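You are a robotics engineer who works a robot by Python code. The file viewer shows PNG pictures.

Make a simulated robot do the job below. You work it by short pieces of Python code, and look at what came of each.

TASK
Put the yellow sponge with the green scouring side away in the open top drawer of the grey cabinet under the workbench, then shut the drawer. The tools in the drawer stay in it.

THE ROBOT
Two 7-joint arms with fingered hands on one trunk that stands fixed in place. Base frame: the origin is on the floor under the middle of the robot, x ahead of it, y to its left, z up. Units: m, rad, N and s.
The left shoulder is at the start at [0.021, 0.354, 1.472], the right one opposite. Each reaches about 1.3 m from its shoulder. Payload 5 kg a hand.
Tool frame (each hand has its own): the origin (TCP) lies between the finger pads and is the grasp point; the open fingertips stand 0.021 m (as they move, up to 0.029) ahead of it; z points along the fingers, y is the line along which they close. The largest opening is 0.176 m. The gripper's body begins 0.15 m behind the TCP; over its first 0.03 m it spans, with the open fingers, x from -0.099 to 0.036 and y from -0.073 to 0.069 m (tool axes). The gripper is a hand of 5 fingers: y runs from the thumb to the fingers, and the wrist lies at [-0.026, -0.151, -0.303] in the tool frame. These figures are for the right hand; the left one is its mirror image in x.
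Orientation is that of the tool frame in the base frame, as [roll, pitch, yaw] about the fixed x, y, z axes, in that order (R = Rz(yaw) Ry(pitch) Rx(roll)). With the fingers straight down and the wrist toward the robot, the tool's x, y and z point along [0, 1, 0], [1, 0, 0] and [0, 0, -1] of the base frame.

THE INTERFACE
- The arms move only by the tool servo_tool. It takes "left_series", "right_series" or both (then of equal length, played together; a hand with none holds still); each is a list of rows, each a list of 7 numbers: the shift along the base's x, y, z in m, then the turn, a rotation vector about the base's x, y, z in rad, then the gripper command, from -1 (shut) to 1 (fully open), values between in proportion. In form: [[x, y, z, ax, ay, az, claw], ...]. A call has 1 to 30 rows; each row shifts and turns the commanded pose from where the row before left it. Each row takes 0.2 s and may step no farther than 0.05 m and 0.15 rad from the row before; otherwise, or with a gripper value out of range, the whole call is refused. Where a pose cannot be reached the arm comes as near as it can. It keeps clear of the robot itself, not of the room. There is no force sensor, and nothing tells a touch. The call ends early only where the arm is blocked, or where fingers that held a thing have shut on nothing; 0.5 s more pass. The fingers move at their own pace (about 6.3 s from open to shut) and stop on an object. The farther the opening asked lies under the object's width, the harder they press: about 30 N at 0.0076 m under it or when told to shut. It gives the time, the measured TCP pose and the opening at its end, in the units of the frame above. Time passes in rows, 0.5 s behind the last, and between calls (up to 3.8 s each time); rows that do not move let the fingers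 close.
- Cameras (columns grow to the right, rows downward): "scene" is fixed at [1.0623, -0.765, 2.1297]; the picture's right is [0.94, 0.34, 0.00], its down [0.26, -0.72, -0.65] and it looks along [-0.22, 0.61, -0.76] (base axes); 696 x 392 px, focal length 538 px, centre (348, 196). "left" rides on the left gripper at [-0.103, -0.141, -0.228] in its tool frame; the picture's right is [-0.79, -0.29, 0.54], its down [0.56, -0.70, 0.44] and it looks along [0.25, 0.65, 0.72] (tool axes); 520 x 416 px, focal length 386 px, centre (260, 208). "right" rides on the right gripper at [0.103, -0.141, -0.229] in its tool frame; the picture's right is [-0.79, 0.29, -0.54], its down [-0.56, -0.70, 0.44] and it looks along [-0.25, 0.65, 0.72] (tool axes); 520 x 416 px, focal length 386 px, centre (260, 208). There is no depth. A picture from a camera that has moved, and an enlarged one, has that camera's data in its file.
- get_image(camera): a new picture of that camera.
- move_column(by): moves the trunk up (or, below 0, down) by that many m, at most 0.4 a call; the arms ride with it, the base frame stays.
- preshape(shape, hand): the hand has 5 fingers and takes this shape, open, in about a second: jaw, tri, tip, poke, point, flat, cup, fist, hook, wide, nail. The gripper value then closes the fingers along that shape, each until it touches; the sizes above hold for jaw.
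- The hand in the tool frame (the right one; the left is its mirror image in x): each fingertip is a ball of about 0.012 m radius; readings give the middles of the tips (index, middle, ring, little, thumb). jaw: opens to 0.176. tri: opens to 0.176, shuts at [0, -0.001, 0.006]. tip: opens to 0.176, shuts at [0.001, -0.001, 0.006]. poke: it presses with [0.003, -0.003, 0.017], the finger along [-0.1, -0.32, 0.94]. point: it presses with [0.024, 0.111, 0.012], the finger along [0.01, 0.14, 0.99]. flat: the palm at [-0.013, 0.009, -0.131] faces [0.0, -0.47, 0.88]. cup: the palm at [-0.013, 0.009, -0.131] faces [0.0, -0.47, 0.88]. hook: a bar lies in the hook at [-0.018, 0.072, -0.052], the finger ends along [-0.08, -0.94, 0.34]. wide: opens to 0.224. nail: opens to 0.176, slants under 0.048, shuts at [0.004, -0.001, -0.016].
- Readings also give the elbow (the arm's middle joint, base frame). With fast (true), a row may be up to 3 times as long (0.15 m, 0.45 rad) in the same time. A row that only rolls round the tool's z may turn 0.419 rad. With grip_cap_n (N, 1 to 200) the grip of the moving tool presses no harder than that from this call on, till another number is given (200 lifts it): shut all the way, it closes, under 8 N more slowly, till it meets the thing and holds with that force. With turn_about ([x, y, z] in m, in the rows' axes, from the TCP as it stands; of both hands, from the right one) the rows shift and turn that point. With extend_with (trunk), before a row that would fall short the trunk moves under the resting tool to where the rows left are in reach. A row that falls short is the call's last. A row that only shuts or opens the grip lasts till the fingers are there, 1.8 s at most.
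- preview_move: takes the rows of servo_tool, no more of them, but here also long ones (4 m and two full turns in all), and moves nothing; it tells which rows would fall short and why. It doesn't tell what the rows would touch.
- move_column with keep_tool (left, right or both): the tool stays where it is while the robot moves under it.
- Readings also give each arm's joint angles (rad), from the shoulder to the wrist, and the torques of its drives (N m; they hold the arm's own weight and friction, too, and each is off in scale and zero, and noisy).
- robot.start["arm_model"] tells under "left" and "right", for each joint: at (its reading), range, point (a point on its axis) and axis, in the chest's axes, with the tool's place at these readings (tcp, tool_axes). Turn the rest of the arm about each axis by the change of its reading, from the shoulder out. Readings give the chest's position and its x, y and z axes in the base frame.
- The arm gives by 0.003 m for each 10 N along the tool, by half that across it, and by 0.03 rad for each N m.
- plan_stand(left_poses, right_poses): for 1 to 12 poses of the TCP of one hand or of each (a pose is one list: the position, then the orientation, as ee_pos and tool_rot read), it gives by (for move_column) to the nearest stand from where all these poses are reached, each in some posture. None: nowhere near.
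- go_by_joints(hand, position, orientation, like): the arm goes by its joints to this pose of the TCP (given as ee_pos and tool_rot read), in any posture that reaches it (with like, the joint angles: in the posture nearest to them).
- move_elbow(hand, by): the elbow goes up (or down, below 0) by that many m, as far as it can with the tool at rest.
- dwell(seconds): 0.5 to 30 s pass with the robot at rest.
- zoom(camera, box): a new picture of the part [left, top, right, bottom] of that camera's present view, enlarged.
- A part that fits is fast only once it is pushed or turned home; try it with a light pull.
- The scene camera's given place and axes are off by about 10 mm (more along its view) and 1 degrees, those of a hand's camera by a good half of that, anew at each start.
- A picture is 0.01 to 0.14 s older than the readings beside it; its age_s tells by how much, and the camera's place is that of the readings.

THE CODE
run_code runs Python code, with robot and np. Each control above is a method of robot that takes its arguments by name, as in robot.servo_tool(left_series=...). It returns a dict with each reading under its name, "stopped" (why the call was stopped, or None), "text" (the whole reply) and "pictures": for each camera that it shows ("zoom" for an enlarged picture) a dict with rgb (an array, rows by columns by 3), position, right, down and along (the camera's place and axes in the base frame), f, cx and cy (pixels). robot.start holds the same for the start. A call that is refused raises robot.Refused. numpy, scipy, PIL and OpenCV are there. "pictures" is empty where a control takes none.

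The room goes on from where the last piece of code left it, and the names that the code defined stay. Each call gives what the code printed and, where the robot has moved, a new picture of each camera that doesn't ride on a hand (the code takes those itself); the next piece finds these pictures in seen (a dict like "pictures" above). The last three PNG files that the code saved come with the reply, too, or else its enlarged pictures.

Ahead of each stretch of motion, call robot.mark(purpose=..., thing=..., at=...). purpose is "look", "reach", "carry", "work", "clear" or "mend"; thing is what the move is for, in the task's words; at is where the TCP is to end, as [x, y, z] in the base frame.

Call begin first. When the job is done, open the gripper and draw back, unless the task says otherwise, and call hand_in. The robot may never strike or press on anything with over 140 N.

Request:
begin()

```text
The code runs in /workdir/runs/start0.
clock: 0.0
left_ee_pos: [0.6558, 0.3688, 1.2863]
left_tool_rot: [-3.141, -0.001, 1.573]
left_width: 0.1757
left_shape: jaw
left_fingertips: [[-0.0114, 0.1, 0.0059], [0.0188, 0.0993, 0.0071], [0.0475, 0.1013, -0.0001], [0.0751, 0.0981, -0.032], [-0.0001, -0.1013, 0.0039]]
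left_joint angles: [1.061, 0.922, -0.634, 2.255, 1.012, -1.831, 0.939]
left_joint torques: [41.24, 13.11, 16.9, 1.79, -3.35, 4.58, 0.2]
left_elbow: [0.3128, 0.7384, 1.3412]
right_ee_pos: [0.8313, -0.3106, 1.3365]
right_tool_rot: [-3.139, 0.001, 1.57]
right_width: 0.1754
right_shape: jaw
right_fingertips: [[0.011, 0.1001, 0.0056], [-0.0191, 0.1005, 0.007], [-0.0479, 0.101, 0.0004], [-0.0742, 0.0983, -0.0321], [-0.0001, -0.1003, 0.0045]]
right_joint angles: [1.513, 0.768, -1.117, 1.785, -2.075, 1.592, -2.248]
right_joint torques: [78.87, 2.52, 27.08, 3.85, -5.27, -3.45, 0.07]
right_elbow: [0.4045, -0.6811, 1.4623]
trunk travel left (down, up): [-0.63, 0.171]
chest position: [0.0223, -0.0002, 1.4719]
chest axes: [[0.9998, 0.0004, -0.0204], [-0.0004, 1.0, -0.0001], [0.0204, 0.0001, 0.9998]]
at 0 s; pictures: scene
```

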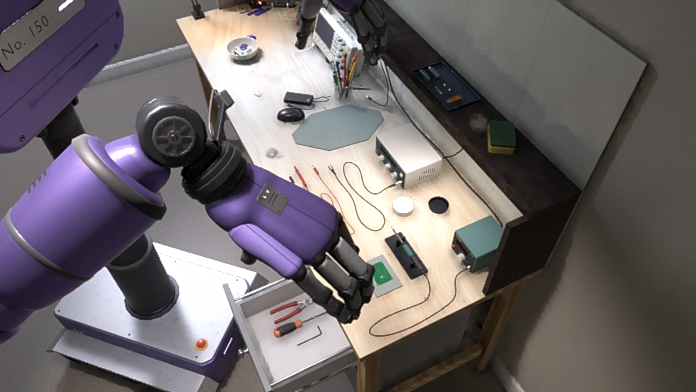

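```python
from PIL import Image
print(robot.start.keys())
print(robot.start['text'])
print(robot.start['arm_model'])
def sv(p,name,scale=1):
    im=Image.fromarray(np.asarray(p['rgb']).astype(np.uint8))
    if scale!=1: im=im.resize((int(im.width*scale),int(im.height*scale)),Image.LANCZOS)
    im.save(name)
P={}
for c in ['scene','left','right']:
    r=robot.get_image(camera=c)
    p=r['pictures'][c]; P[c]=p
    print(c,{k:v for k,v in p.items() if k!='rgb'})
    sv(p,c+'0.png',2)
```

```text
dict_keys(['stopped', 'text', 'clock', 'left_ee_pos', 'left_tool_rot', 'left_width', 'left_shape', 'left_fingertips', 'left_joint angles', 'left_joint torques', 'left_elbow', 'right_ee_pos', 'right_tool_rot', 'right_width', 'right_shape', 'right_fingertips', 'right_joint angles', 'right_joint torques', 'right_elbow', 'trunk travel left (down, up)', 'chest position', 'chest axes', 'pictures', 'arm_model'])
clock: 0.0
left_ee_pos: [0.6558, 0.3688, 1.2863]
left_tool_rot: [-3.141, -0.001, 1.573]
left_width: 0.1757
left_shape: jaw
left_fingertips: [[-0.0114, 0.1, 0.0059], [0.0188, 0.0993, 0.0071], [0.0475, 0.1013, -0.0001], [0.0751, 0.0981, -0.032], [-0.0001, -0.1013, 0.0039]]
left_joint angles: [1.061, 0.922, -0.634, 2.255, 1.012, -1.831, 0.939]
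left_joint torques: [41.24, 13.11, 16.9, 1.79, -3.35, 4.58, 0.2]
left_elbow: [0.3128, 0.7384, 1.3412]
right_ee_pos: [0.8313, -0.3106, 1.3365]
right_tool_rot: [-3.139, 0.001, 1.57]
right_width: 0.1754
right_shape: jaw
right_fingertips: [[0.011, 0.1001, 0.0056], [-0.0191, 0.1005, 0.007], [-0.0479, 0.101, 0.0004], [-0.0742, 0.0983, -0.0321], [-0.0001, -0.1003, 0.0045]]
right_joint angles: [1.513, 0.768, -1.117, 1.785, -2.075, 1.592, -2.248]
right_joint torques: [78.87, 2.52, 27.08, 3.85, -5.27, -3.45, 0.07]
right_elbow: [0.4045, -0.6811, 1.4623]
trunk travel left (down, up): [-0.63, 0.171]
chest position: [0.0223, -0.0002, 1.4719]
chest axes: [[0.9998, 0.0004, -0.0204], [-0.0004, 1.0, -0.0001], [0.0204, 0.0001, 0.9998]]
{'left': {'at': [1.06064, 0.92188, -0.63321, 2.25427, 1.01247, -1.83102, 0.93811], 'range': [[-1.15192, 2.96706], [-0.40143, 2.56563], [-2.56563, 2.56563], [0.03491, 2.51327], [-2.86234, 2.86234], [-2.00713, 2.00713], [-3.00197, 3.00197]], 'point': [[-0.0013, 0.2683, 0.0003], [-0.0013, 0.3541, 0.0003], [0.0783, 0.4734, -0.0427], [0.2934, 0.7386, -0.1254], [0.3688, 0.638, -0.0401], [0.4575, 0.3934, 0.1346], [0.4921, 0.3935, 0.0918]], 'axis': [[0.0, -1.0, -0.0001], [0.4756, 0.0, 0.8797], [-0.5316, -0.7967, 0.2874], [0.2835, -0.4871, -0.826], [-0.2832, 0.7804, -0.5574], [-0.6268, -0.5905, -0.5083], [-0.6286, -0.0023, 0.7778]], 'slides': [False, False, False, False, False, False, False], 'tcp': [0.6185, 0.368, -0.1629], 'tool_axes': [[-0.0007, 1.0, 0.0023], [0.9994, 0.0006, 0.0339], [0.0339, 0.0024, -0.9994]]}, 'right': {'at': [1.5139, 0.76707, -1.11701, 1.78495, -2.07555, 1.59104, -2.24816], 'range': [[-1.15192, 2.96706], [-0.40143, 2.56563], [-2.56563, 2.56563], [0.03491, 2.51327], [-2.86234, 2.86234], [-2.00713, 2.00713], [-3.00197, 3.00197]], 'point': [[-0.0013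, -0.2685, 0.0003], [-0.0013, -0.3542, 0.0003], [0.1064, -0.4581, -0.0043], [0.3813, -0.6769, 0.0002], [0.4821, -0.5818, 0.0625], [0.6307, -0.3375, 0.1906], [0.6653, -0.3375, 0.1478]], 'axis': [[0.0, -1.0, -0.0001], [-0.0423, 0.0001, -0.9991], [0.7193, -0.6941, -0.0305], [-0.2659, -0.3156, 0.9109], [0.4744, 0.7797, 0.4086], [-0.606, 0.6259, -0.4909], [0.6288, -0.001, -0.7776]], 'slides': [False, False, False, False, False, False, False], 'tcp': [0.7917, -0.3116, -0.1068], 'tool_axes': [[-0.0003, 1.0, -0.0015], [0.9994, 0.0003, 0.0342], [0.0342, -0.0015, -0.9994]]}}
scene {'position': array([ 1.0623, -0.765 ,  2.1297]), 'right': array([0.9421, 0.3354, 0.    ]), 'down': array([ 0.2561, -0.7193, -0.6458]), 'along': array([-0.2166,  0.6084, -0.7635]), 'f': 538.5, 'cx': 348.0, 'cy': 196.0, 'age_s': 0.068}
left {'position': array([0.5153, 0.2641, 1.5146]), 'right': array([-0.287 , -0.7898, -0.5421]), 'down': array([-0.703 ,  0.5581, -0.4409]), 'along': array([ 0.6507,  0.2546, -0.7154]), 'f': 386.2, 'cx': 260.0, 'cy': 208.0, 'age_s': 0.04}
right {'position': array([ 0.691 , -0.208 ,  1.5655]), 'right': array([ 0.2879, -0.7906,  0.5405]), 'down': array([-0.702 , -0.5581, -0.4424]), 'along': array([ 0.6514, -0.2522, -0.7157]), 'f': 386.2, 'cx': 260.0, 'cy': 208.0, 'age_s': 0.039}
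at 0 s; pictures: scene0.png, left0.png, right0.png
```

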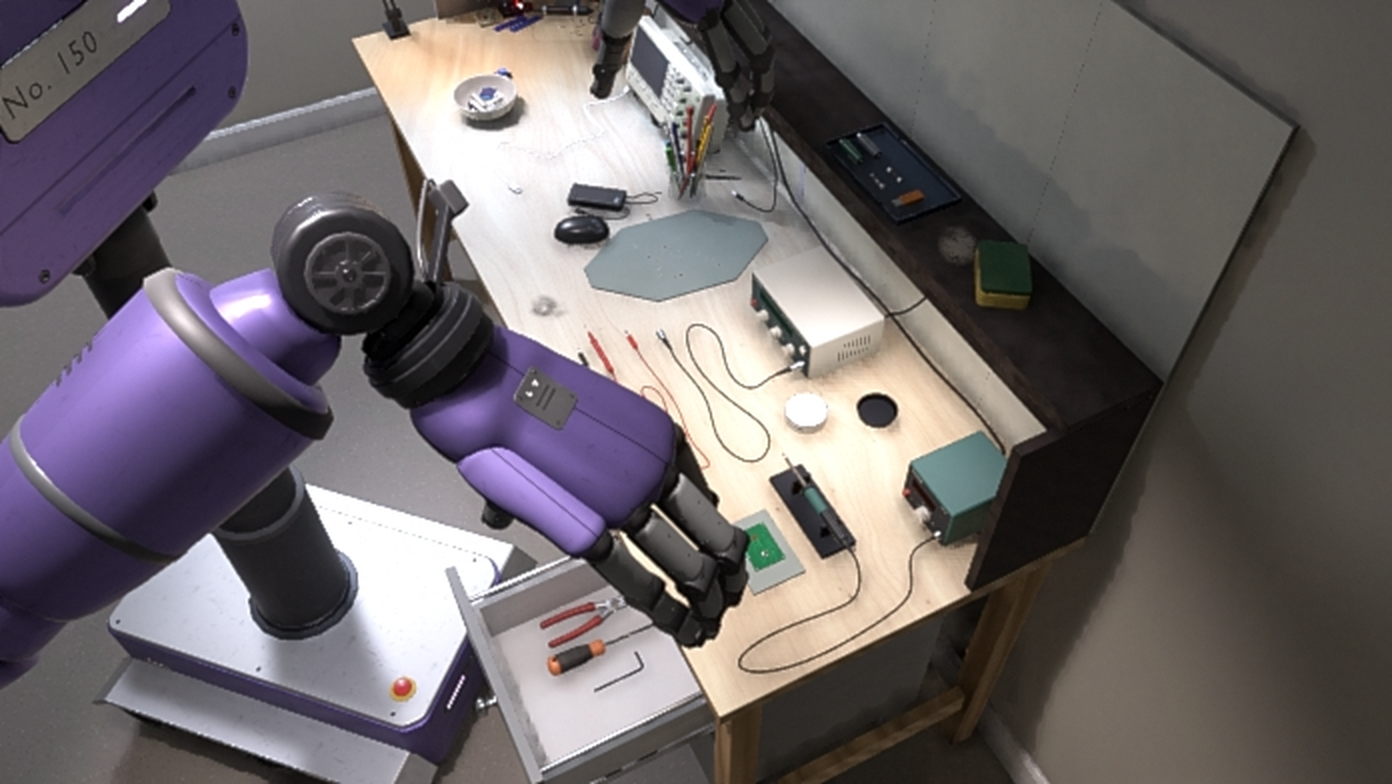

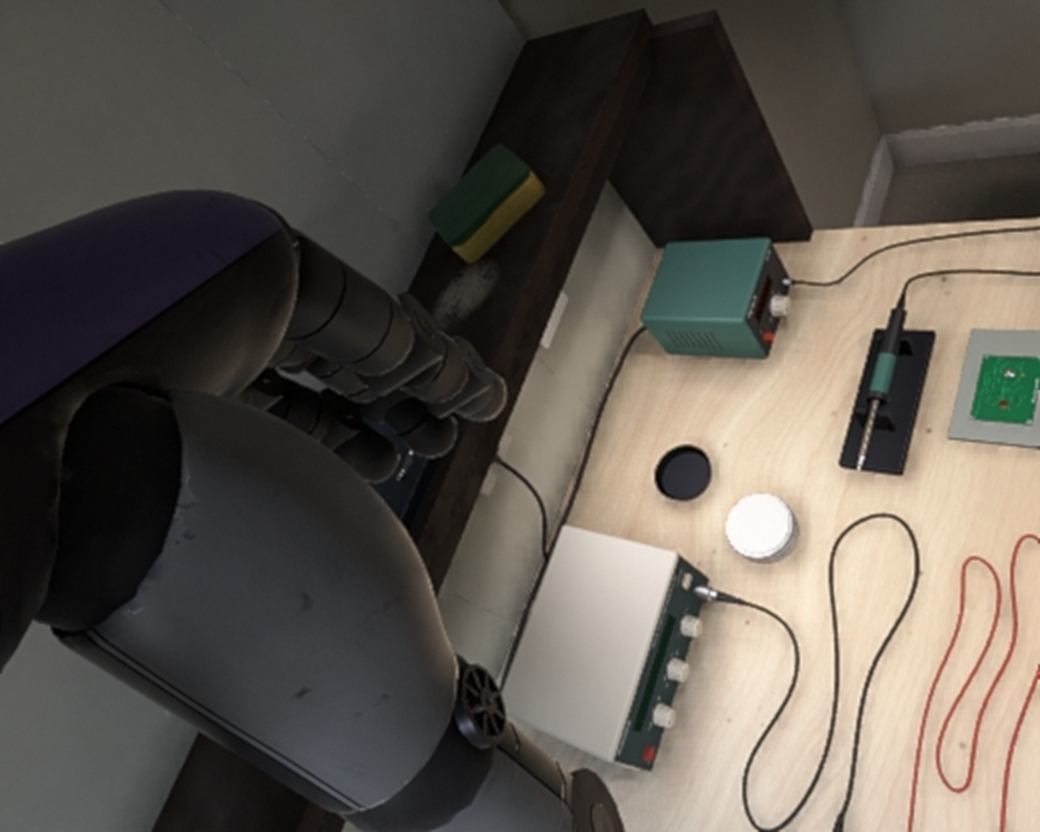

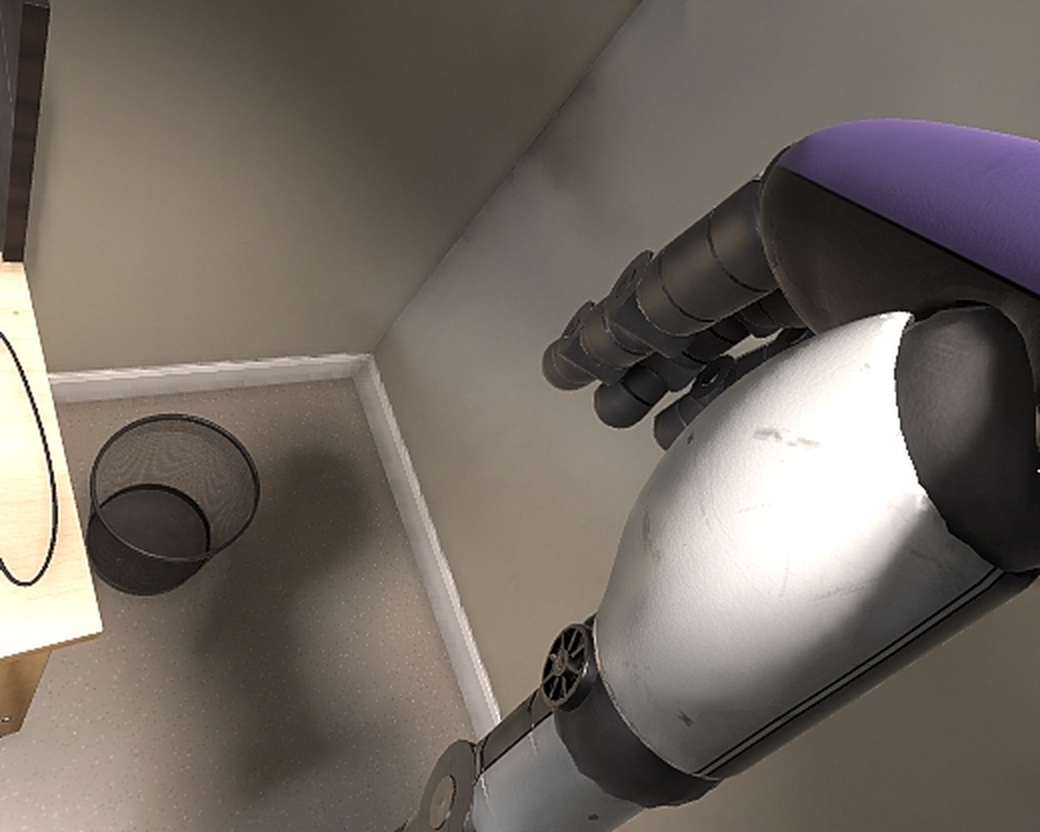

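```python
def ray(p,u,v):
    d=np.array(p['along'])+np.array(p['right'])*(u-p['cx'])/p['f']+np.array(p['down'])*(v-p['cy'])/p['f']
    return np.array(p['position']),d/np.linalg.norm(d)
def tri(*obs):
    A=np.zeros((3,3));b=np.zeros(3);rs=[]
    for p,u,v in obs:
        o,d=ray(p,u,v);M=np.eye(3)-np.outer(d,d);A+=M;b+=M@o;rs.append((o,M))
    x=np.linalg.solve(A,b)
    return x,[float(np.linalg.norm(M@(x-o))) for o,M in rs]
def onz(p,u,v,z):
    o,d=ray(p,u,v);return o+d*(z-o[2])/d[2]
def proj(p,x):
    d=np.array(x)-np.array(p['position'])
    z=d@np.array(p['along'])
    return np.array([p['cx']+p['f']*(d@np.array(p['right']))/z,p['cy']+p['f']*(d@np.array(p['down']))/z])
Z={}
def zm(cam,box,name,gamma=1.0):
    p=robot.zoom(camera=cam,box=box)['pictures']['zoom'];Z[name]=p
    a=np.asarray(p['rgb']).astype(float)/255
    Image.fromarray((255*a**gamma).astype(np.uint8)).save(name+'.png')
    print(name,a.shape,{k:v for k,v in p.items() if k!='rgb'})
    return p
zm('scene',[465,105,545,165],'s_sp',0.6)
zm('left',[200,60,290,140],'l_sp',0.6)
zm('scene',[210,262,380,392],'s_dr',0.8)
```

```text
s_sp (392, 696, 3) {'position': array([ 1.0623, -0.765 ,  2.1297]), 'right': array([0.9421, 0.3354, 0.    ]), 'down': array([ 0.2561, -0.7193, -0.6458]), 'along': array([-0.2166,  0.6084, -0.7635]), 'f': 3518.2, 'cx': -677.7, 'cy': 594.5, 'age_s': 0.068}
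l_sp (416, 520, 3) {'position': array([0.5153, 0.2641, 1.5146]), 'right': array([-0.287 , -0.7898, -0.5421]), 'down': array([-0.703 ,  0.5581, -0.4409]), 'along': array([ 0.6507,  0.2546, -0.7154]), 'f': 2008.0, 'cx': 338.0, 'cy': 769.6, 'age_s': 0.04}
s_dr (392, 696, 3) {'position': array([ 1.0623, -0.765 ,  2.1297]), 'right': array([0.9421, 0.3354, 0.    ]), 'down': array([ 0.2561, -0.7193, -0.6458]), 'along': array([-0.2166,  0.6084, -0.7635]), 'f': 1623.8, 'cx': 507.8, 'cy': -199.0, 'age_s': 0.068}
at 0 s; pictures: s_sp.png, l_sp.png, s_dr.png
```

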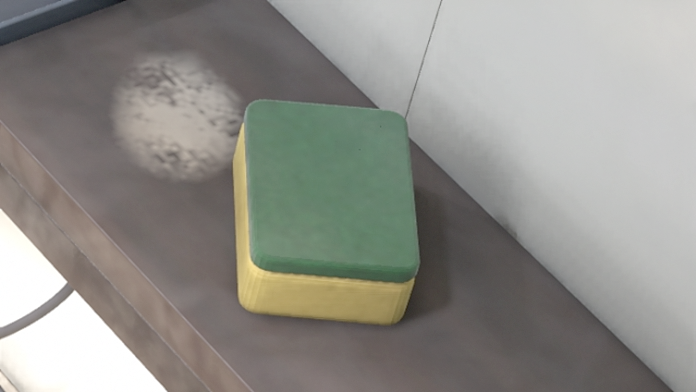

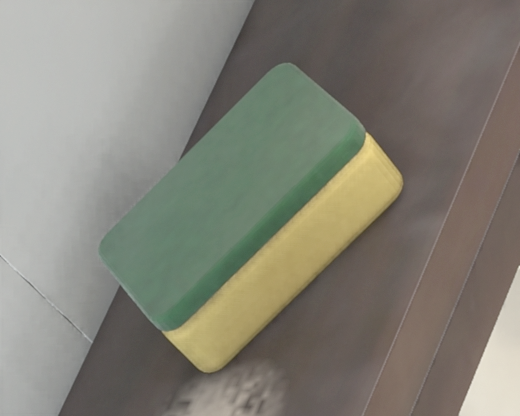

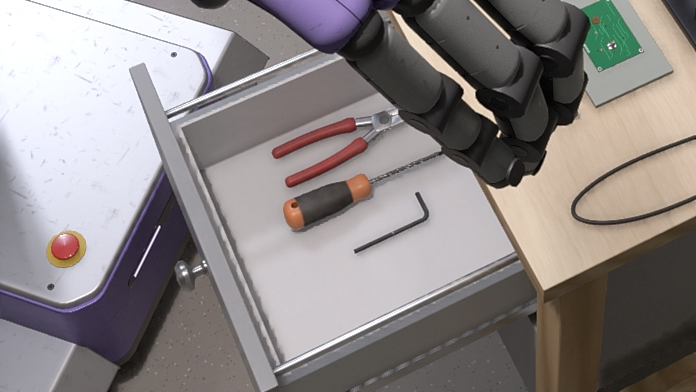

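```python
np.set_printoptions(precision=4,suppress=True)
s,l=Z['s_sp'],Z['l_sp']
C=[]
for a,b in [((246,98),(165,320)),((407,112),(94,248)),((420,268),(287,58)),((251,255),(364,127))]:
    x,e=tri((s,*a),(l,*b));C.append(x);print(x,e)
C=np.array(C);print(C.mean(0),[np.linalg.norm(C[i]-C[i-1]) for i in range(4)])
print('bottom',tri((s,238,311),(l,408,184)))
S,L,R=P['scene'],P['left'],P['right']
h=lambda u,v:(u/2,v/2)
print('shelf back end',tri((S,*h(1161,381)),(L,*h(526,41))))
print('side panel front foot',tri((S,*h(968,586)),(L,*h(811,240))))
print('side panel front top',tri((S,*h(1013,447)),(L,*h(715,11))))
print('black lid',tri((S,*h(877,410)),(L,*h(683,472))))
print('white',tri((S,*h(806,410)),(L,*h(760,526))))
print('pcb mat corner',tri((S,*h(765,510)),(L,*h(949,438))))
print('pcb mat corner2',tri((S,*h(804,571)),(L,*h(971,330))))
print('bench corner',tri((S,*h(720,716)),(R,*h(102,631))))
print('side panel foot R',tri((S,*h(973,590)),(R,*h(23,262))))
```

```text
[1.0533 0.3935 1.1495] [0.003278984101992498, 0.0032789841019926023]
[1.1173 0.4087 1.1473] [0.003963904037951961, 0.0039639040379519964]
[1.1353 0.3192 1.1459] [0.004440068962849225, 0.004440068962849011]
[1.0717 0.3074 1.1457] [0.0022307972949352347, 0.0022307972949351987]
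[1.0944 0.3572 1.1471] [np.float64(0.08817416020471956), np.float64(0.06577772459401092), np.float64(0.09134254195918451), np.float64(0.06469135472201756)]
bottom (array([1.0732, 0.3072, 1.1161]), [0.0011318343596418638, 0.0011318343596420318])
shelf back end (array([1.3112, 0.2494, 1.113 ]), [0.005504905958410291, 0.005504905958410309])
side panel front foot (array([1.1652, 0.1091, 0.7608]), [0.0030351901711726764, 0.00303519017117276])
side panel front top (array([1.1573, 0.1043, 1.0949]), [0.001521238014852141, 0.0015212380148521784])
black lid (array([0.9699, 0.3713, 0.7847]), [0.0023049327666747658, 0.0023049327666748018])
white (array([0.8642, 0.3292, 0.7911]), [0.004209720491675457, 0.004209720491675274])
pcb mat corner (array([0.8554, 0.1395, 0.7647]), [0.003793606240360821, 0.003793606240360829])
pcb mat corner2 (array([0.9404, 0.0571, 0.7643]), [0.003799016392477843, 0.0037990163924778567])
bench corner (array([ 0.8975, -0.1967,  0.7751]), [0.004260989585734929, 0.004260989585735061])
side panel foot R (array([1.1718, 0.0847, 0.7938]), [0.0017524671386903192, 0.001752467138690428])
at 0 s; pictures: none, as the robot has not moved
```

```python
zb=0.762
a=onz(S,*h(720,716),zb);b=onz(S,*h(353,38),zb);c=onz(S,*h(1088,540),zb)
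print(a,b,c,np.degrees(np.arctan2(*(b-a)[[1,0]])),np.degrees(np.arctan2(*(c-a)[[1,0]])))
print(onz(R,*h(102,631),zb),onz(R,*h(23,262),zb),onz(R,*h(0,655),zb))
zs=1.113
print('shelf back', onz(s,268,0,zs),onz(s,695,388,zs), onz(l,255,0,zs),onz(l,58,416,zs))
print('shelf front', onz(s,0,120,zs),onz(s,252,390,zs),onz(l,520,42,zs),onz(l,362,416,zs))
d=Z['s_dr']
for z in [0.55,0.6,0.65,0.7]:
    print(z,[onz(d,*uv,z) for uv in [(130,68),(144,63),(262,391),(277,386),(170,112),(277,370),(516,258)]])
zm('scene',[215,320,335,392],'s_dr2',0.7)
zm('scene',[320,290,500,392],'s_dr3',0.5)
zm('scene',[215,270,315,330],'s_dr4',0.7)
```

```text
[ 0.893  -0.1945  0.762 ] [-0.4284  1.0661  0.762 ] [1.3215 0.2487 0.762 ] 136.3477338610724 45.96777902115523
[ 0.9042 -0.1936  0.762 ] [1.1904 0.095  0.762 ] [ 0.8498 -0.1371  0.762 ]
shelf back [1.052  0.5092 1.113 ] [1.2528 0.33   1.113 ] [1.2296 0.3203 1.113 ] [1.0972 0.4544 1.113 ]
shelf front [0.9576 0.3924 1.113 ] [1.0868 0.2697 1.113 ] [1.0993 0.2513 1.113 ] [0.996  0.3557 1.113 ]
0.55 [array([ 0.3472, -0.0165,  0.55  ]), array([ 0.3589, -0.0055,  0.55  ]), array([ 0.6411, -0.2961,  0.55  ]), array([ 0.6528, -0.2867,  0.55  ]), array([ 0.415 , -0.0512,  0.55  ]), array([ 0.6461, -0.2724,  0.55  ]), array([ 0.8287, -0.0837,  0.55  ])]
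0.6 [array([ 0.3698, -0.0402,  0.6   ]), array([ 0.3812, -0.0295,  0.6   ]), array([ 0.6544, -0.3109,  0.6   ]), array([ 0.6657, -0.3019,  0.6   ]), array([ 0.4355, -0.0738,  0.6   ]), array([ 0.6593, -0.288 ,  0.6   ]), array([ 0.8361, -0.1053,  0.6   ])]
0.65 [array([ 0.3925, -0.0639,  0.65  ]), array([ 0.4035, -0.0535,  0.65  ]), array([ 0.6677, -0.3258,  0.65  ]), array([ 0.6787, -0.317 ,  0.65  ]), array([ 0.456 , -0.0964,  0.65  ]), array([ 0.6725, -0.3035,  0.65  ]), array([ 0.8435, -0.1269,  0.65  ])]
0.7 [array([ 0.4151, -0.0876,  0.7   ]), array([ 0.4257, -0.0776,  0.7   ]), array([ 0.6811, -0.3406,  0.7   ]), array([ 0.6917, -0.3322,  0.7   ]), array([ 0.4765, -0.119 ,  0.7   ]), array([ 0.6856, -0.3191,  0.7   ]), array([ 0.8509, -0.1484,  0.7   ])]
s_dr2 (392, 696, 3) {'position': array([ 1.0623, -0.765 ,  2.1297]), 'right': array([0.9421, 0.3354, 0.    ]), 'down': array([ 0.2561, -0.7193, -0.6458]), 'along': array([-0.2166,  0.6084, -0.7635]), 'f': 2931.9, 'cx': 745.4, 'cy': -675.1, 'age_s': 0.068}
s_dr3 (392, 696, 3) {'position': array([ 1.0623, -0.765 ,  2.1297]), 'right': array([0.9421, 0.3354, 0.    ]), 'down': array([ 0.2561, -0.7193, -0.6458]), 'along': array([-0.2166,  0.6084, -0.7635]), 'f': 2069.6, 'cx': 109.7, 'cy': -361.3, 'age_s': 0.068}
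s_dr4 (392, 696, 3) {'position': array([ 1.0623, -0.765 ,  2.1297]), 'right': array([0.9421, 0.3354, 0.    ]), 'down': array([ 0.2561, -0.7193, -0.6458]), 'along': array([-0.2166,  0.6084, -0.7635]), 'f': 3518.2, 'cx': 890.3, 'cy': -483.5, 'age_s': 0.068}
at 0 s; pictures: s_dr2.png, s_dr3.png, s_dr4.png
```

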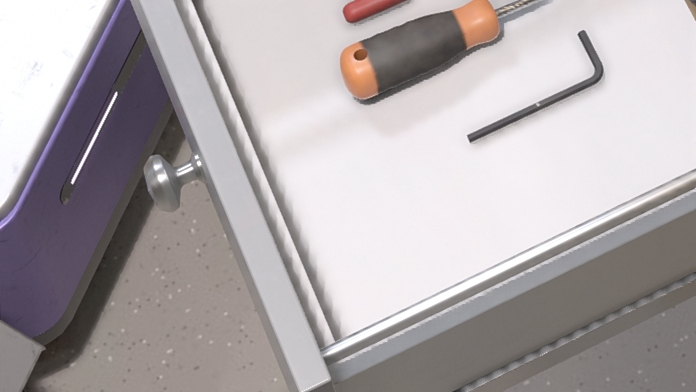

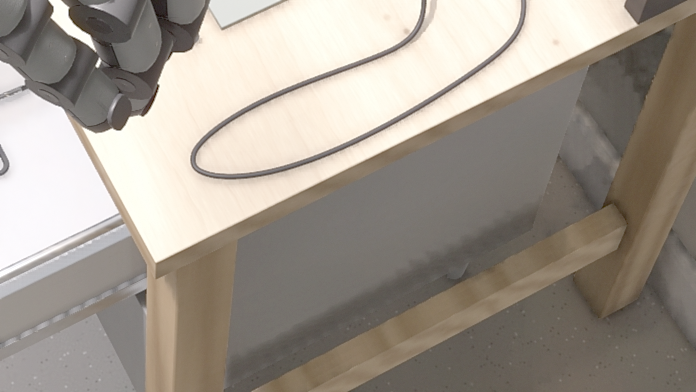

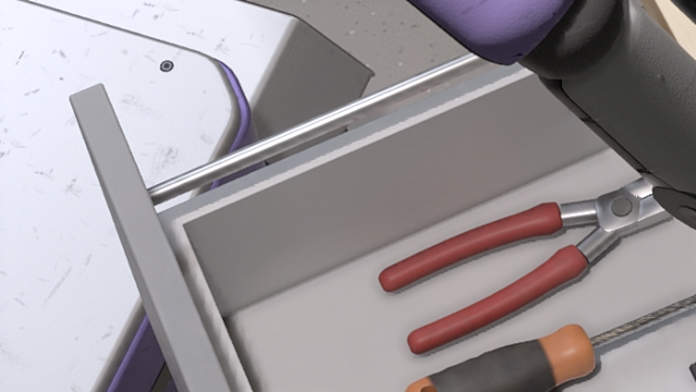

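```python
from scipy.spatial.transform import Rotation as Rot, Slerp
ang=np.radians(46);n=np.array([np.cos(ang),np.sin(ang),0]);t=np.array([-np.sin(ang),np.cos(ang),0]);up=np.array([0,0,1.])
def nt(x): x=np.array(x);return np.array([x@n,x@t,x[2]])
def W(a,b,c): return a*n+b*t+c*up
def toolR(th,al=0,pi=0):
    th=np.radians(th)
    y=np.array([np.cos(th),np.sin(th),0]);z=-up;x=np.cross(y,z)
    R0=np.c_[x,y,z]
    return R0@Rot.from_euler('y',al,degrees=True).as_matrix()@Rot.from_euler('x',-pi,degrees=True).as_matrix()
def rpy(Rm): return Rot.from_matrix(Rm).as_euler('xyz')
def Rof(r,h): return Rot.from_euler('xyz',r[h+'_tool_rot']).as_matrix()
st=robot.start
# panel top
o,dd=ray(S,*h(1298,127));k=(1.095-o@n)/(dd@n);print('panel top',o+k*dd,nt(o+k*dd))
print('bench corner',nt(a),'cab foot',nt(onz(Z['s_dr3'],455,278,0)),'bench back leg',nt(onz(Z['s_dr3'],603,318,0)))
for z in [0.5,0.55,0.6,0.65]:
    print(z,'front',[nt(onz(d,*uv,z))[:2] for uv in [(130,68),(144,63),(262,391),(277,386)]])
    print('   floor corner, screwdriver, key',[nt(onz(d,*uv,z))[:2] for uv in [(201,168),(295,230),(365,197),(356,251),(427,215),(418,193)]])
G=np.array([1.092,0.357,1.138])
for al in [15,20,25,30,35]:
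    Rg=toolR(-78,al)
    rv=Rot.from_matrix(Rg@Rof(st,'left').T).as_rotvec()
    r=robot.preview_move(left_series=[list(G+[0,0,0.08]-st['left_ee_pos'])+list(rv)+[0.4],[0,0,-0.08,0,0,0,0.4]])
    print(al,Rg[:,2],r['text'])
    print(robot.plan_stand(left_poses=[list(G)+list(rpy(Rg))])['text'])
```

```text
panel top [1.3195 0.248  1.5001] [ 1.095  -0.7769  1.5001]
bench corner [ 0.4804 -0.7775  0.762 ] cab foot [ 0.9213 -0.6476  0.    ] bench back leg [ 1.0375 -0.7542  0.    ]
0.5 front [array([ 0.2307, -0.2285]), array([ 0.2472, -0.2293]), array([ 0.2337, -0.6469]), array([ 0.2491, -0.6489])]
   floor corner, screwdriver, key [array([ 0.2615, -0.3855]), array([ 0.3274, -0.4999]), array([ 0.4099, -0.4979]), array([ 0.3767, -0.5512]), array([ 0.4616, -0.5472]), array([ 0.4636, -0.5193])]
0.55 front [array([ 0.2293, -0.2612]), array([ 0.2454, -0.262 ]), array([ 0.2323, -0.6668]), array([ 0.2472, -0.6688])]
   floor corner, screwdriver, key [array([ 0.2592, -0.4134]), array([ 0.3231, -0.5244]), array([ 0.4031, -0.5224]), array([ 0.3709, -0.574 ]), array([ 0.4532, -0.5702]), array([ 0.4551, -0.5431])]
0.6 front [array([ 0.228, -0.294]), array([ 0.2436, -0.2947]), array([ 0.2309, -0.6867]), array([ 0.2453, -0.6886])]
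   floor corner, screwdriver, key [array([ 0.257 , -0.4413]), array([ 0.3188, -0.5488]), array([ 0.3963, -0.5469]), array([ 0.3651, -0.5969]), array([ 0.4448, -0.5931]), array([ 0.4467, -0.5669])]
0.65 front [array([ 0.2267, -0.3267]), array([ 0.2417, -0.3274]), array([ 0.2295, -0.7066]), array([ 0.2434, -0.7084])]
   floor corner, screwdriver, key [array([ 0.2547, -0.4692]), array([ 0.3145, -0.5732]), array([ 0.3895, -0.5714]), array([ 0.3593, -0.6197]), array([ 0.4364, -0.6161]), array([ 0.4382, -0.5907])]
15 [ 0.2532  0.0538 -0.9659] left hand would fall short: row 1, 2 (row 1: the arm is stretched; short by 0.026 m and 0.087 rad; no clear posture reaches the last pose from here; it does with the tool turned by [0.419, -0.297, 0.105] rad about the base axes; with extend_with the robot looks for a place from which the rows are in reach)
left fingertips at the last pose, as now bent (base frame): [[1.103, 0.257, 1.13], [1.131, 0.263, 1.137], [1.157, 0.267, 1.151], [1.174, 0.274, 1.189], [1.071, 0.455, 1.135]]
by: None
20 [ 0.3345  0.0711 -0.9397] left hand would fall short: row 1, 2 (row 1: the arm is stretched; short by 0.006 m and 0.017 rad; no clear posture reaches the last pose from here; it does with the tool turned by [0.419, -0.297, 0.122] rad about the base axes; with extend_with the robot looks for a place from which the rows are in reach)
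left fingertips at the last pose, as now bent (base frame): [[1.103, 0.257, 1.129], [1.131, 0.263, 1.139], [1.156, 0.267, 1.155], [1.169, 0.273, 1.195], [1.071, 0.456, 1.135]]
by: None
25 [ 0.4134  0.0879 -0.9063] every row is in reach
left fingertips at the last pose, as now bent (base frame): [[1.104, 0.257, 1.129], [1.131, 0.263, 1.141], [1.154, 0.267, 1.159], [1.164, 0.272, 1.2], [1.072, 0.456, 1.135]]
by: None
30 [ 0.4891  0.104  -0.866 ] every row is in reach
left fingertips at the last pose, as now bent (base frame): [[1.105, 0.257, 1.128], [1.131, 0.263, 1.142], [1.152, 0.266, 1.163], [1.159, 0.271, 1.204], [1.072, 0.456, 1.135]]
by: None
35 [ 0.561   0.1193 -0.8192] every row is in reach
left fingertips at the last pose, as now bent (base frame): [[1.106, 0.257, 1.128], [1.131, 0.263, 1.144], [1.15, 0.266, 1.166], [1.153, 0.269, 1.208], [1.072, 0.456, 1.136]]
by: 0.0
at 0 s; pictures: scene
```

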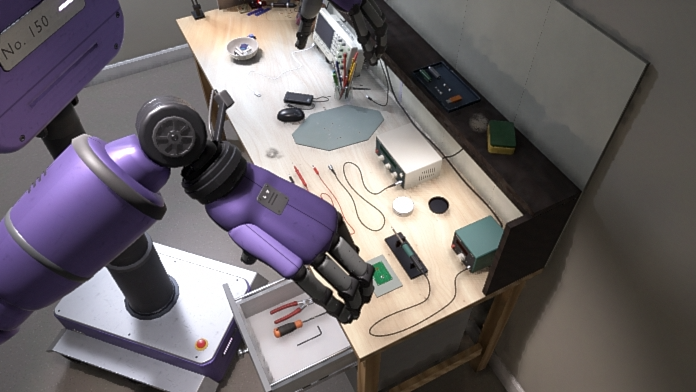

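```python
from scipy.optimize import least_squares
AM=st['arm_model']
def fk(hand,q,cp,ca):
    m=AM[hand];Rm=np.eye(3);T=np.zeros(3);pts=[]
    for i in range(7):
        p=np.array(m['point'][i]);ax=np.array(m['axis'][i]);ax=ax/np.linalg.norm(ax)
        pts.append(Rm@p+T)
        Ri=Rot.from_rotvec(ax*(q[i]-m['at'][i])).as_matrix()
        T=Rm@(p-Ri@p)+T;Rm=Rm@Ri
    Cm=np.array(ca).T
    return Cm@(Rm@np.array(m['tcp'])+T)+cp, Cm@Rm@np.array(m['tool_axes']).T,(Cm@np.array(pts).T).T+cp
cp=np.array(st['chest position']);ca=st['chest axes']
print(fk('left',st['left_joint angles'],cp,ca))
print(fk('left',st['left_joint angles'],cp,np.array(ca).T))
for th in [-20,-44,-60]:
  for z in [0.5,0.55]:
    ps=[list(W(0.31,-0.58,z))+list(rpy(toolR(th,28))),list(W(0.31,-0.58,z+0.2))+list(rpy(toolR(th,28)))]
    print(th,z,robot.plan_stand(left_poses=ps)['text'])
zm('scene',[270,0,420,110],'s_lh',0.7)
zm('left',[120,120,320,300],'l_f',0.5)
```

```text
(array([0.6371, 0.3679, 1.2963]), array([[-0.0013,  0.9999,  0.014 ],
       [ 1.    ,  0.0012,  0.0026],
       [ 0.0025,  0.014 , -0.9999]]), array([[0.0209, 0.2681, 1.4722],
       [0.0209, 0.3539, 1.4722],
       [0.0995, 0.4732, 1.4276],
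       [0.3128, 0.7385, 1.3406],
       [0.3899, 0.6379, 1.4243],
       [0.482 , 0.3931, 1.597 ],
       [0.5158, 0.3933, 1.5535]]))
(array([0.644 , 0.3674, 1.3216]), array([[-0.0006,  0.9985,  0.0547],
       [ 1.    ,  0.0004,  0.0027],
       [ 0.0026,  0.0547, -0.9985]]), array([[0.0211, 0.2681, 1.4722],
       [0.0211, 0.3539, 1.4722],
       [0.1016, 0.4732, 1.4309],
       [0.3185, 0.7383, 1.3527],
       [0.392 , 0.6376, 1.4394],
       [0.4769, 0.3927, 1.6157],
       [0.5123, 0.3928, 1.5737]]))
-20 0.5 by: -0.4
-20 0.55 by: -0.4
-44 0.5 by: -0.3
-44 0.55 by: -0.3
-60 0.5 by: -0.3
-60 0.55 by: -0.2
s_lh (392, 696, 3) {'position': array([ 1.0623, -0.765 ,  2.1297]), 'right': array([0.9421, 0.3354, 0.    ]), 'down': array([ 0.2561, -0.7193, -0.6458]), 'along': array([-0.2166,  0.6084, -0.7635]), 'f': 1919.0, 'cx': 358.7, 'cy': 698.5, 'age_s': 0.068}
l_f (416, 520, 3) {'position': array([0.5153, 0.2641, 1.5146]), 'right': array([-0.287 , -0.7898, -0.5421]), 'down': array([-0.703 ,  0.5581, -0.4409]), 'along': array([ 0.6507,  0.2546, -0.7154]), 'f': 892.4, 'cx': 352.4, 'cy': 203.4, 'age_s': 0.04}
at 0 s; pictures: scene, s_lh.png, l_f.png
```

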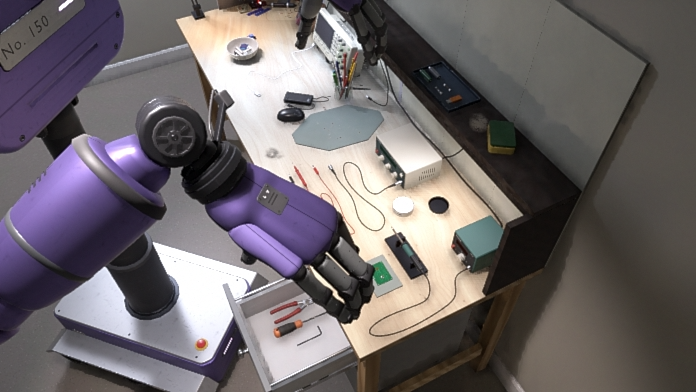

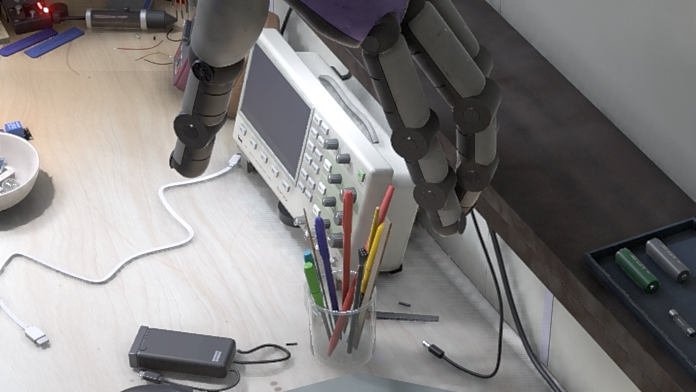

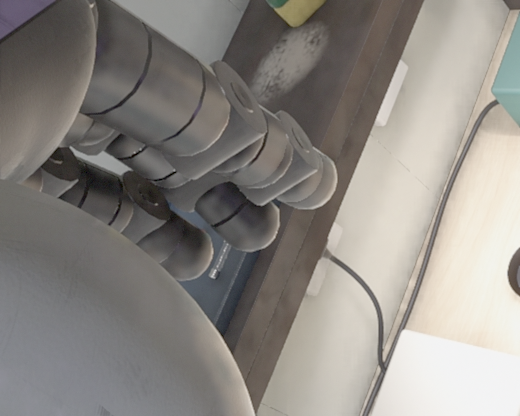

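```python
from PIL import ImageDraw
def tips(r,hd): return np.array(r[hd+'_ee_pos'])+np.array(r[hd+'_fingertips'])@Rof(r,hd).T
def overlay(p,pts,name,gamma=0.6,rad=0.012,scale=1.5):
    a=np.asarray(p['rgb']).astype(float)/255
    im=Image.fromarray((255*a**gamma).astype(np.uint8));im=im.resize((int(im.width*scale),int(im.height*scale)),Image.LANCZOS);dr=ImageDraw.Draw(im)
    for x in pts:
        u,v=proj(p,x)*scale;rr=scale*p['f']*rad/((x-p['position'])@p['along'])
        dr.ellipse([u-rr,v-rr,u+rr,v+rr],outline=(255,0,0));dr.point([u,v],fill=(255,0,0))
        print(name,x,proj(p,x))
    im.save(name)
overlay(Z['s_lh'],tips(st,'left'),'o1.png')
overlay(Z['l_f'],tips(st,'left'),'o2.png')
overlay(Z['s_dr'],tips(st,'right'),'o3.png')
```

```text
o1.png [0.7558 0.3576 1.2803] [479.2245 235.2237]
o1.png [0.7551 0.3878 1.2792] [490.3076 212.9204]
o1.png [0.757  0.4165 1.2864] [504.6293 183.5115]
o1.png [0.7538 0.4441 1.3183] [513.6919 125.306 ]
o1.png [0.5545 0.3685 1.2825] [228.3792 170.1985]
o2.png [0.7558 0.3576 1.2803] [311.6203 168.5174]
o2.png [0.7551 0.3878 1.2792] [254.8817 214.2054]
o2.png [0.757  0.4165 1.2864] [188.4034 242.575 ]
o2.png [0.7538 0.4441 1.3183] [ 80.0781 253.9988]
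o2.png [0.5545 0.3685 1.2825] [483.9294 747.6609]
o3.png [ 0.9314 -0.2997  1.3306] [565.489   61.4552]
o3.png [ 0.9318 -0.3298  1.3293] [549.0948 107.0976]
o3.png [ 0.9323 -0.3586  1.3359] [533.2254 145.4757]
o3.png [ 0.9296 -0.3848  1.3684] [512.6434 156.5662]
o3.png [ 0.731  -0.3106  1.3323] [236.789  -23.7245]
at 0 s; pictures: o1.png, o2.png, o3.png
```

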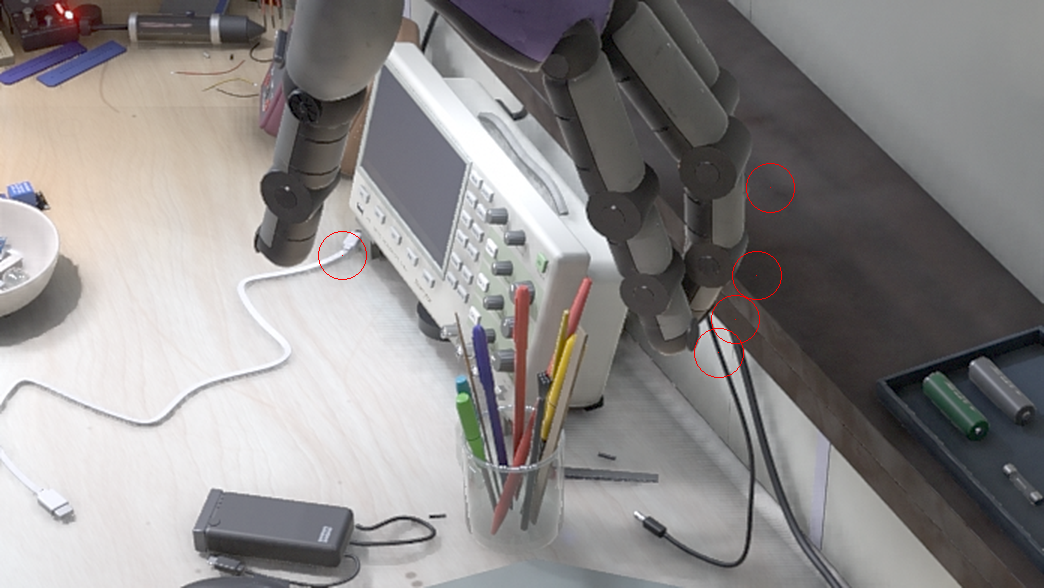

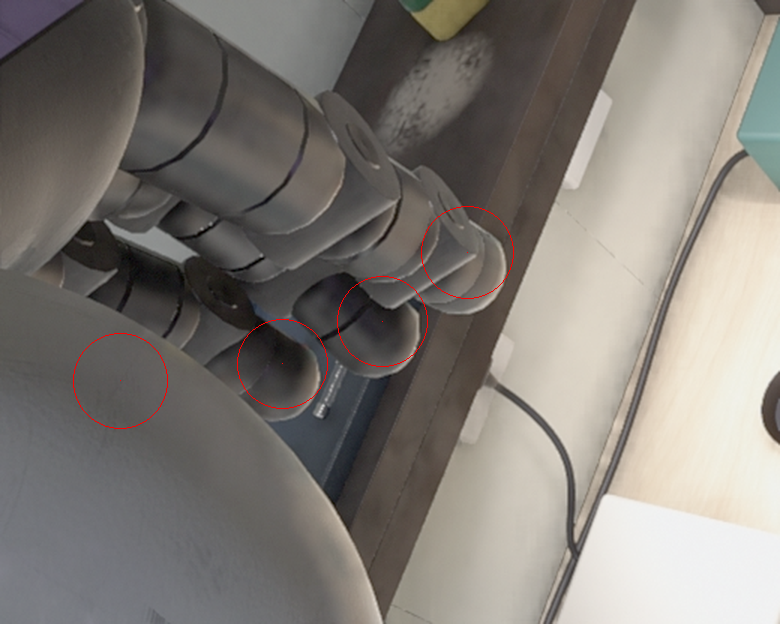

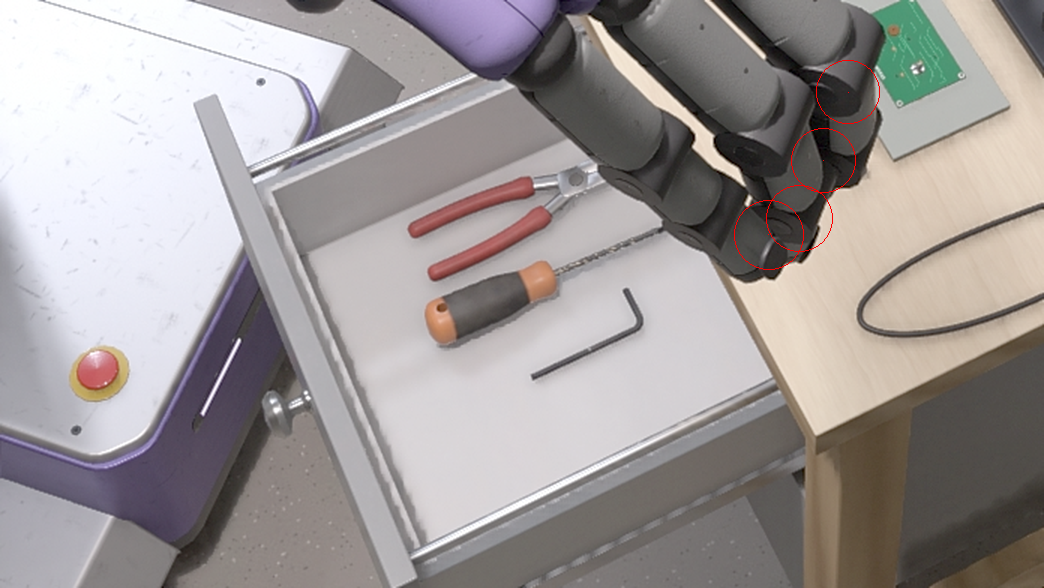

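```python
cur=dict(st)
def upd(r):
    global cur
    cur={**cur,**{k:v for k,v in r.items() if k!='pictures'}};return r
def gw(w): return float(np.clip(2*w/0.176-1,-1,1))
def prof(N,acc=0.3):
    s=(np.arange(200*N)+.5)/(200*N);v=np.minimum(1,np.minimum(s,1-s)/acc);v=np.sin(v*np.pi/2)
    c=np.r_[0,np.cumsum(v)];return c[::200]/c[-1]
def bez(ctrl,s):
    p=[np.array(c,float) for c in ctrl]
    while len(p)>1: p=[(1-s)*p[i]+s*p[i+1] for i in range(len(p)-1)]
    return p[0]
def torows(ps,Rs,gs):
    return [list(map(float,np.r_[ps[i+1]-ps[i],Rot.from_matrix(Rs[i+1]@Rs[i].T).as_rotvec(),gs[i]])) for i in range(len(ps)-1)]
def path(hd,p1,R1=None,g=None,via=(),vmax=0.042,wmax=0.13,p0=None,R0=None,nmin=2):
    p0=np.array(cur[hd+'_ee_pos']) if p0 is None else np.array(p0);R0=Rof(cur,hd) if R0 is None else R0
    R1=R0 if R1 is None else R1
    rv=Rot.from_matrix(R1@R0.T).as_rotvec()
    ss=np.linspace(0,1,201);cv=np.array([bez([p0,*via,p1],s) for s in ss]);al=np.r_[0,np.cumsum(np.linalg.norm(np.diff(cv,axis=0),axis=1)+1e-9)];al/=al[-1]
    for N in range(nmin,90):
        sp=prof(N);ps=[bez([p0,*via,p1],np.interp(s,al,ss)) for s in sp];Rs=[Rot.from_rotvec(rv*s).as_matrix()@R0 for s in sp]
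        rows=torows(ps,Rs,[g]*N);A=np.array(rows)
        if np.linalg.norm(A[:,:3],axis=1).max()<=vmax and np.linalg.norm(A[:,3:6],axis=1).max()<=wmax: return rows
def show(r,hd):
    print('stopped',r['stopped'],'clock',r.get('clock'))
    for k in ['ee_pos','tool_rot','width','fingertips','joint angles','joint torques','elbow']: print(hd,k,r[hd+'_'+k])
    print('nt',nt(r[hd+'_ee_pos']),'chest',r['chest position'],r['chest axes'][0],r['trunk travel left (down, up)'])
Rg=toolR(-78,28)
pre=np.array([1.085,0.357,1.14])-0.105*Rg[:,2]
rows=path('left',pre,Rg,gw(0.128))
pv=robot.preview_move(left_series=rows);print(len(rows),pre,pv['text'])
if 'every row is in reach' in pv['text']:
    robot.mark(purpose='reach',thing='yellow sponge',at=[float(v) for v in pre])
    r1=upd(robot.servo_tool(left_series=rows));show(r1,'left')
    L1=robot.get_image(camera='left')['pictures']['left'];print({k:v for k,v in L1.items() if k!='rgb'})
    overlay(L1,list(tips(cur,'left'))+list(C),'l1.png',0.7,0.003,2)
```

```text
15 [1.0368 0.3468 1.2327] every row is in reach
left fingertips at the last pose, as now bent (base frame): [[1.05, 0.247, 1.223], [1.076, 0.252, 1.236], [1.098, 0.256, 1.256], [1.106, 0.261, 1.297], [1.017, 0.445, 1.23]]
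stopped None clock 4.2
left ee_pos [1.0362, 0.3452, 1.2324]
left tool_rot [-3.139, -0.491, 0.207]
left width 0.1289
left fingertips [[-0.0101, 0.0764, 0.007], [0.0187, 0.0759, 0.0074], [0.0468, 0.0774, -0.0003], [0.0746, 0.0789, -0.023], [-0.0003, -0.0765, 0.0063]]
left joint angles [1.274, 0.541, -0.798, 1.112, 1.356, -1.236, -1.166]
left joint torques [67.72, 3.55, 17.45, 14.37, 2.09, 6.93, 0.56]
left elbow [0.449, 0.5918, 1.3675]
nt [ 0.9681 -0.5056  1.2324] chest [0.0222, -0.0003, 1.4715] [0.9998, 0.0003, -0.0203] [-0.63, 0.171]
{'position': array([0.8123, 0.4421, 1.3864]), 'right': array([-0.4934,  0.1905, -0.8487]), 'down': array([ 0.539 ,  0.8327, -0.1265]), 'along': array([ 0.6827, -0.5198, -0.5136]), 'f': 386.2, 'cx': 260.0, 'cy': 208.0, 'age_s': 0.029}
l1.png [1.0465 0.2693 1.2213] [250.3683 211.7461]
l1.png [1.0714 0.2751 1.2345] [225.2192 230.3745]
l1.png [1.0925 0.2779 1.2546] [195.3875 242.7391]
l1.png [1.1063 0.2792 1.2877] [153.9378 248.606 ]
l1.png [1.023  0.4206 1.2269] [304.526  396.8554]
l1.png [1.0533 0.3935 1.1495] [350.3593 356.0848]
l1.png [1.1173 0.4087 1.1473] [311.0735 392.9804]
l1.png [1.1353 0.3192 1.1459] [280.1605 304.7583]
l1.png [1.0717 0.3074 1.1457] [312.6831 268.5106]
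at 4 s; pictures: scene, l1.png
```

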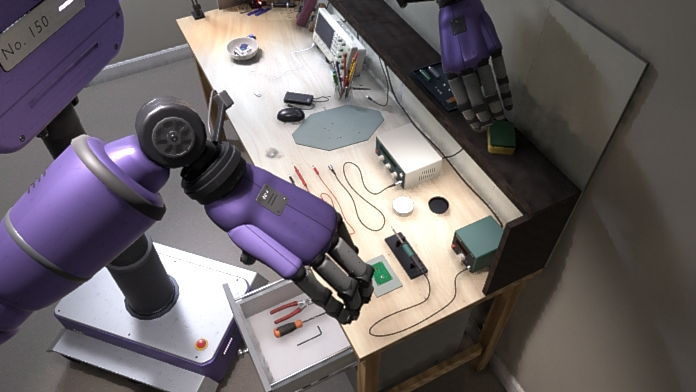

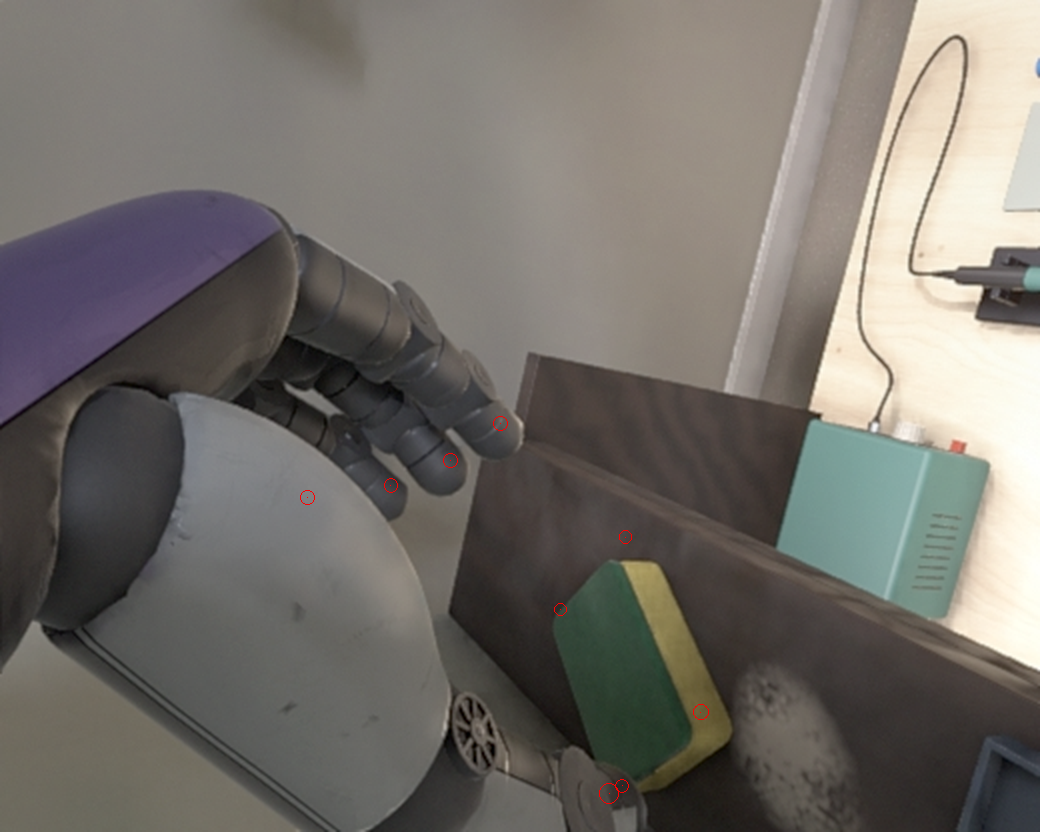

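```python
zm('left',[255,270,405,400],'l1_sp',0.55)
zm('scene',[440,70,560,160],'s1_h',0.5)
zm('left',[160,160,290,270],'l1_f',0.55)
```

```text
l1_sp (416, 520, 3) {'position': array([0.8123, 0.4421, 1.3864]), 'right': array([-0.4934,  0.1905, -0.8487]), 'down': array([ 0.539 ,  0.8327, -0.1265]), 'along': array([ 0.6827, -0.5198, -0.5136]), 'f': 1235.7, 'cx': 36.0, 'cy': -198.4, 'age_s': 0.029}
s1_h (392, 696, 3) {'position': array([ 1.0623, -0.765 ,  2.1297]), 'right': array([0.9421, 0.3354, 0.    ]), 'down': array([ 0.2561, -0.7193, -0.6458]), 'along': array([-0.2166,  0.6084, -0.7635]), 'f': 2345.5, 'cx': -314.0, 'cy': 548.8, 'age_s': 0.091}
l1_f (416, 520, 3) {'position': array([0.8123, 0.4421, 1.3864]), 'right': array([-0.4934,  0.1905, -0.8487]), 'down': array([ 0.539 ,  0.8327, -0.1265]), 'along': array([ 0.6827, -0.5198, -0.5136]), 'f': 1460.4, 'cx': 392.4, 'cy': 181.5, 'age_s': 0.029}
at 4 s; pictures: l1_sp.png, s1_h.png, l1_f.png
```

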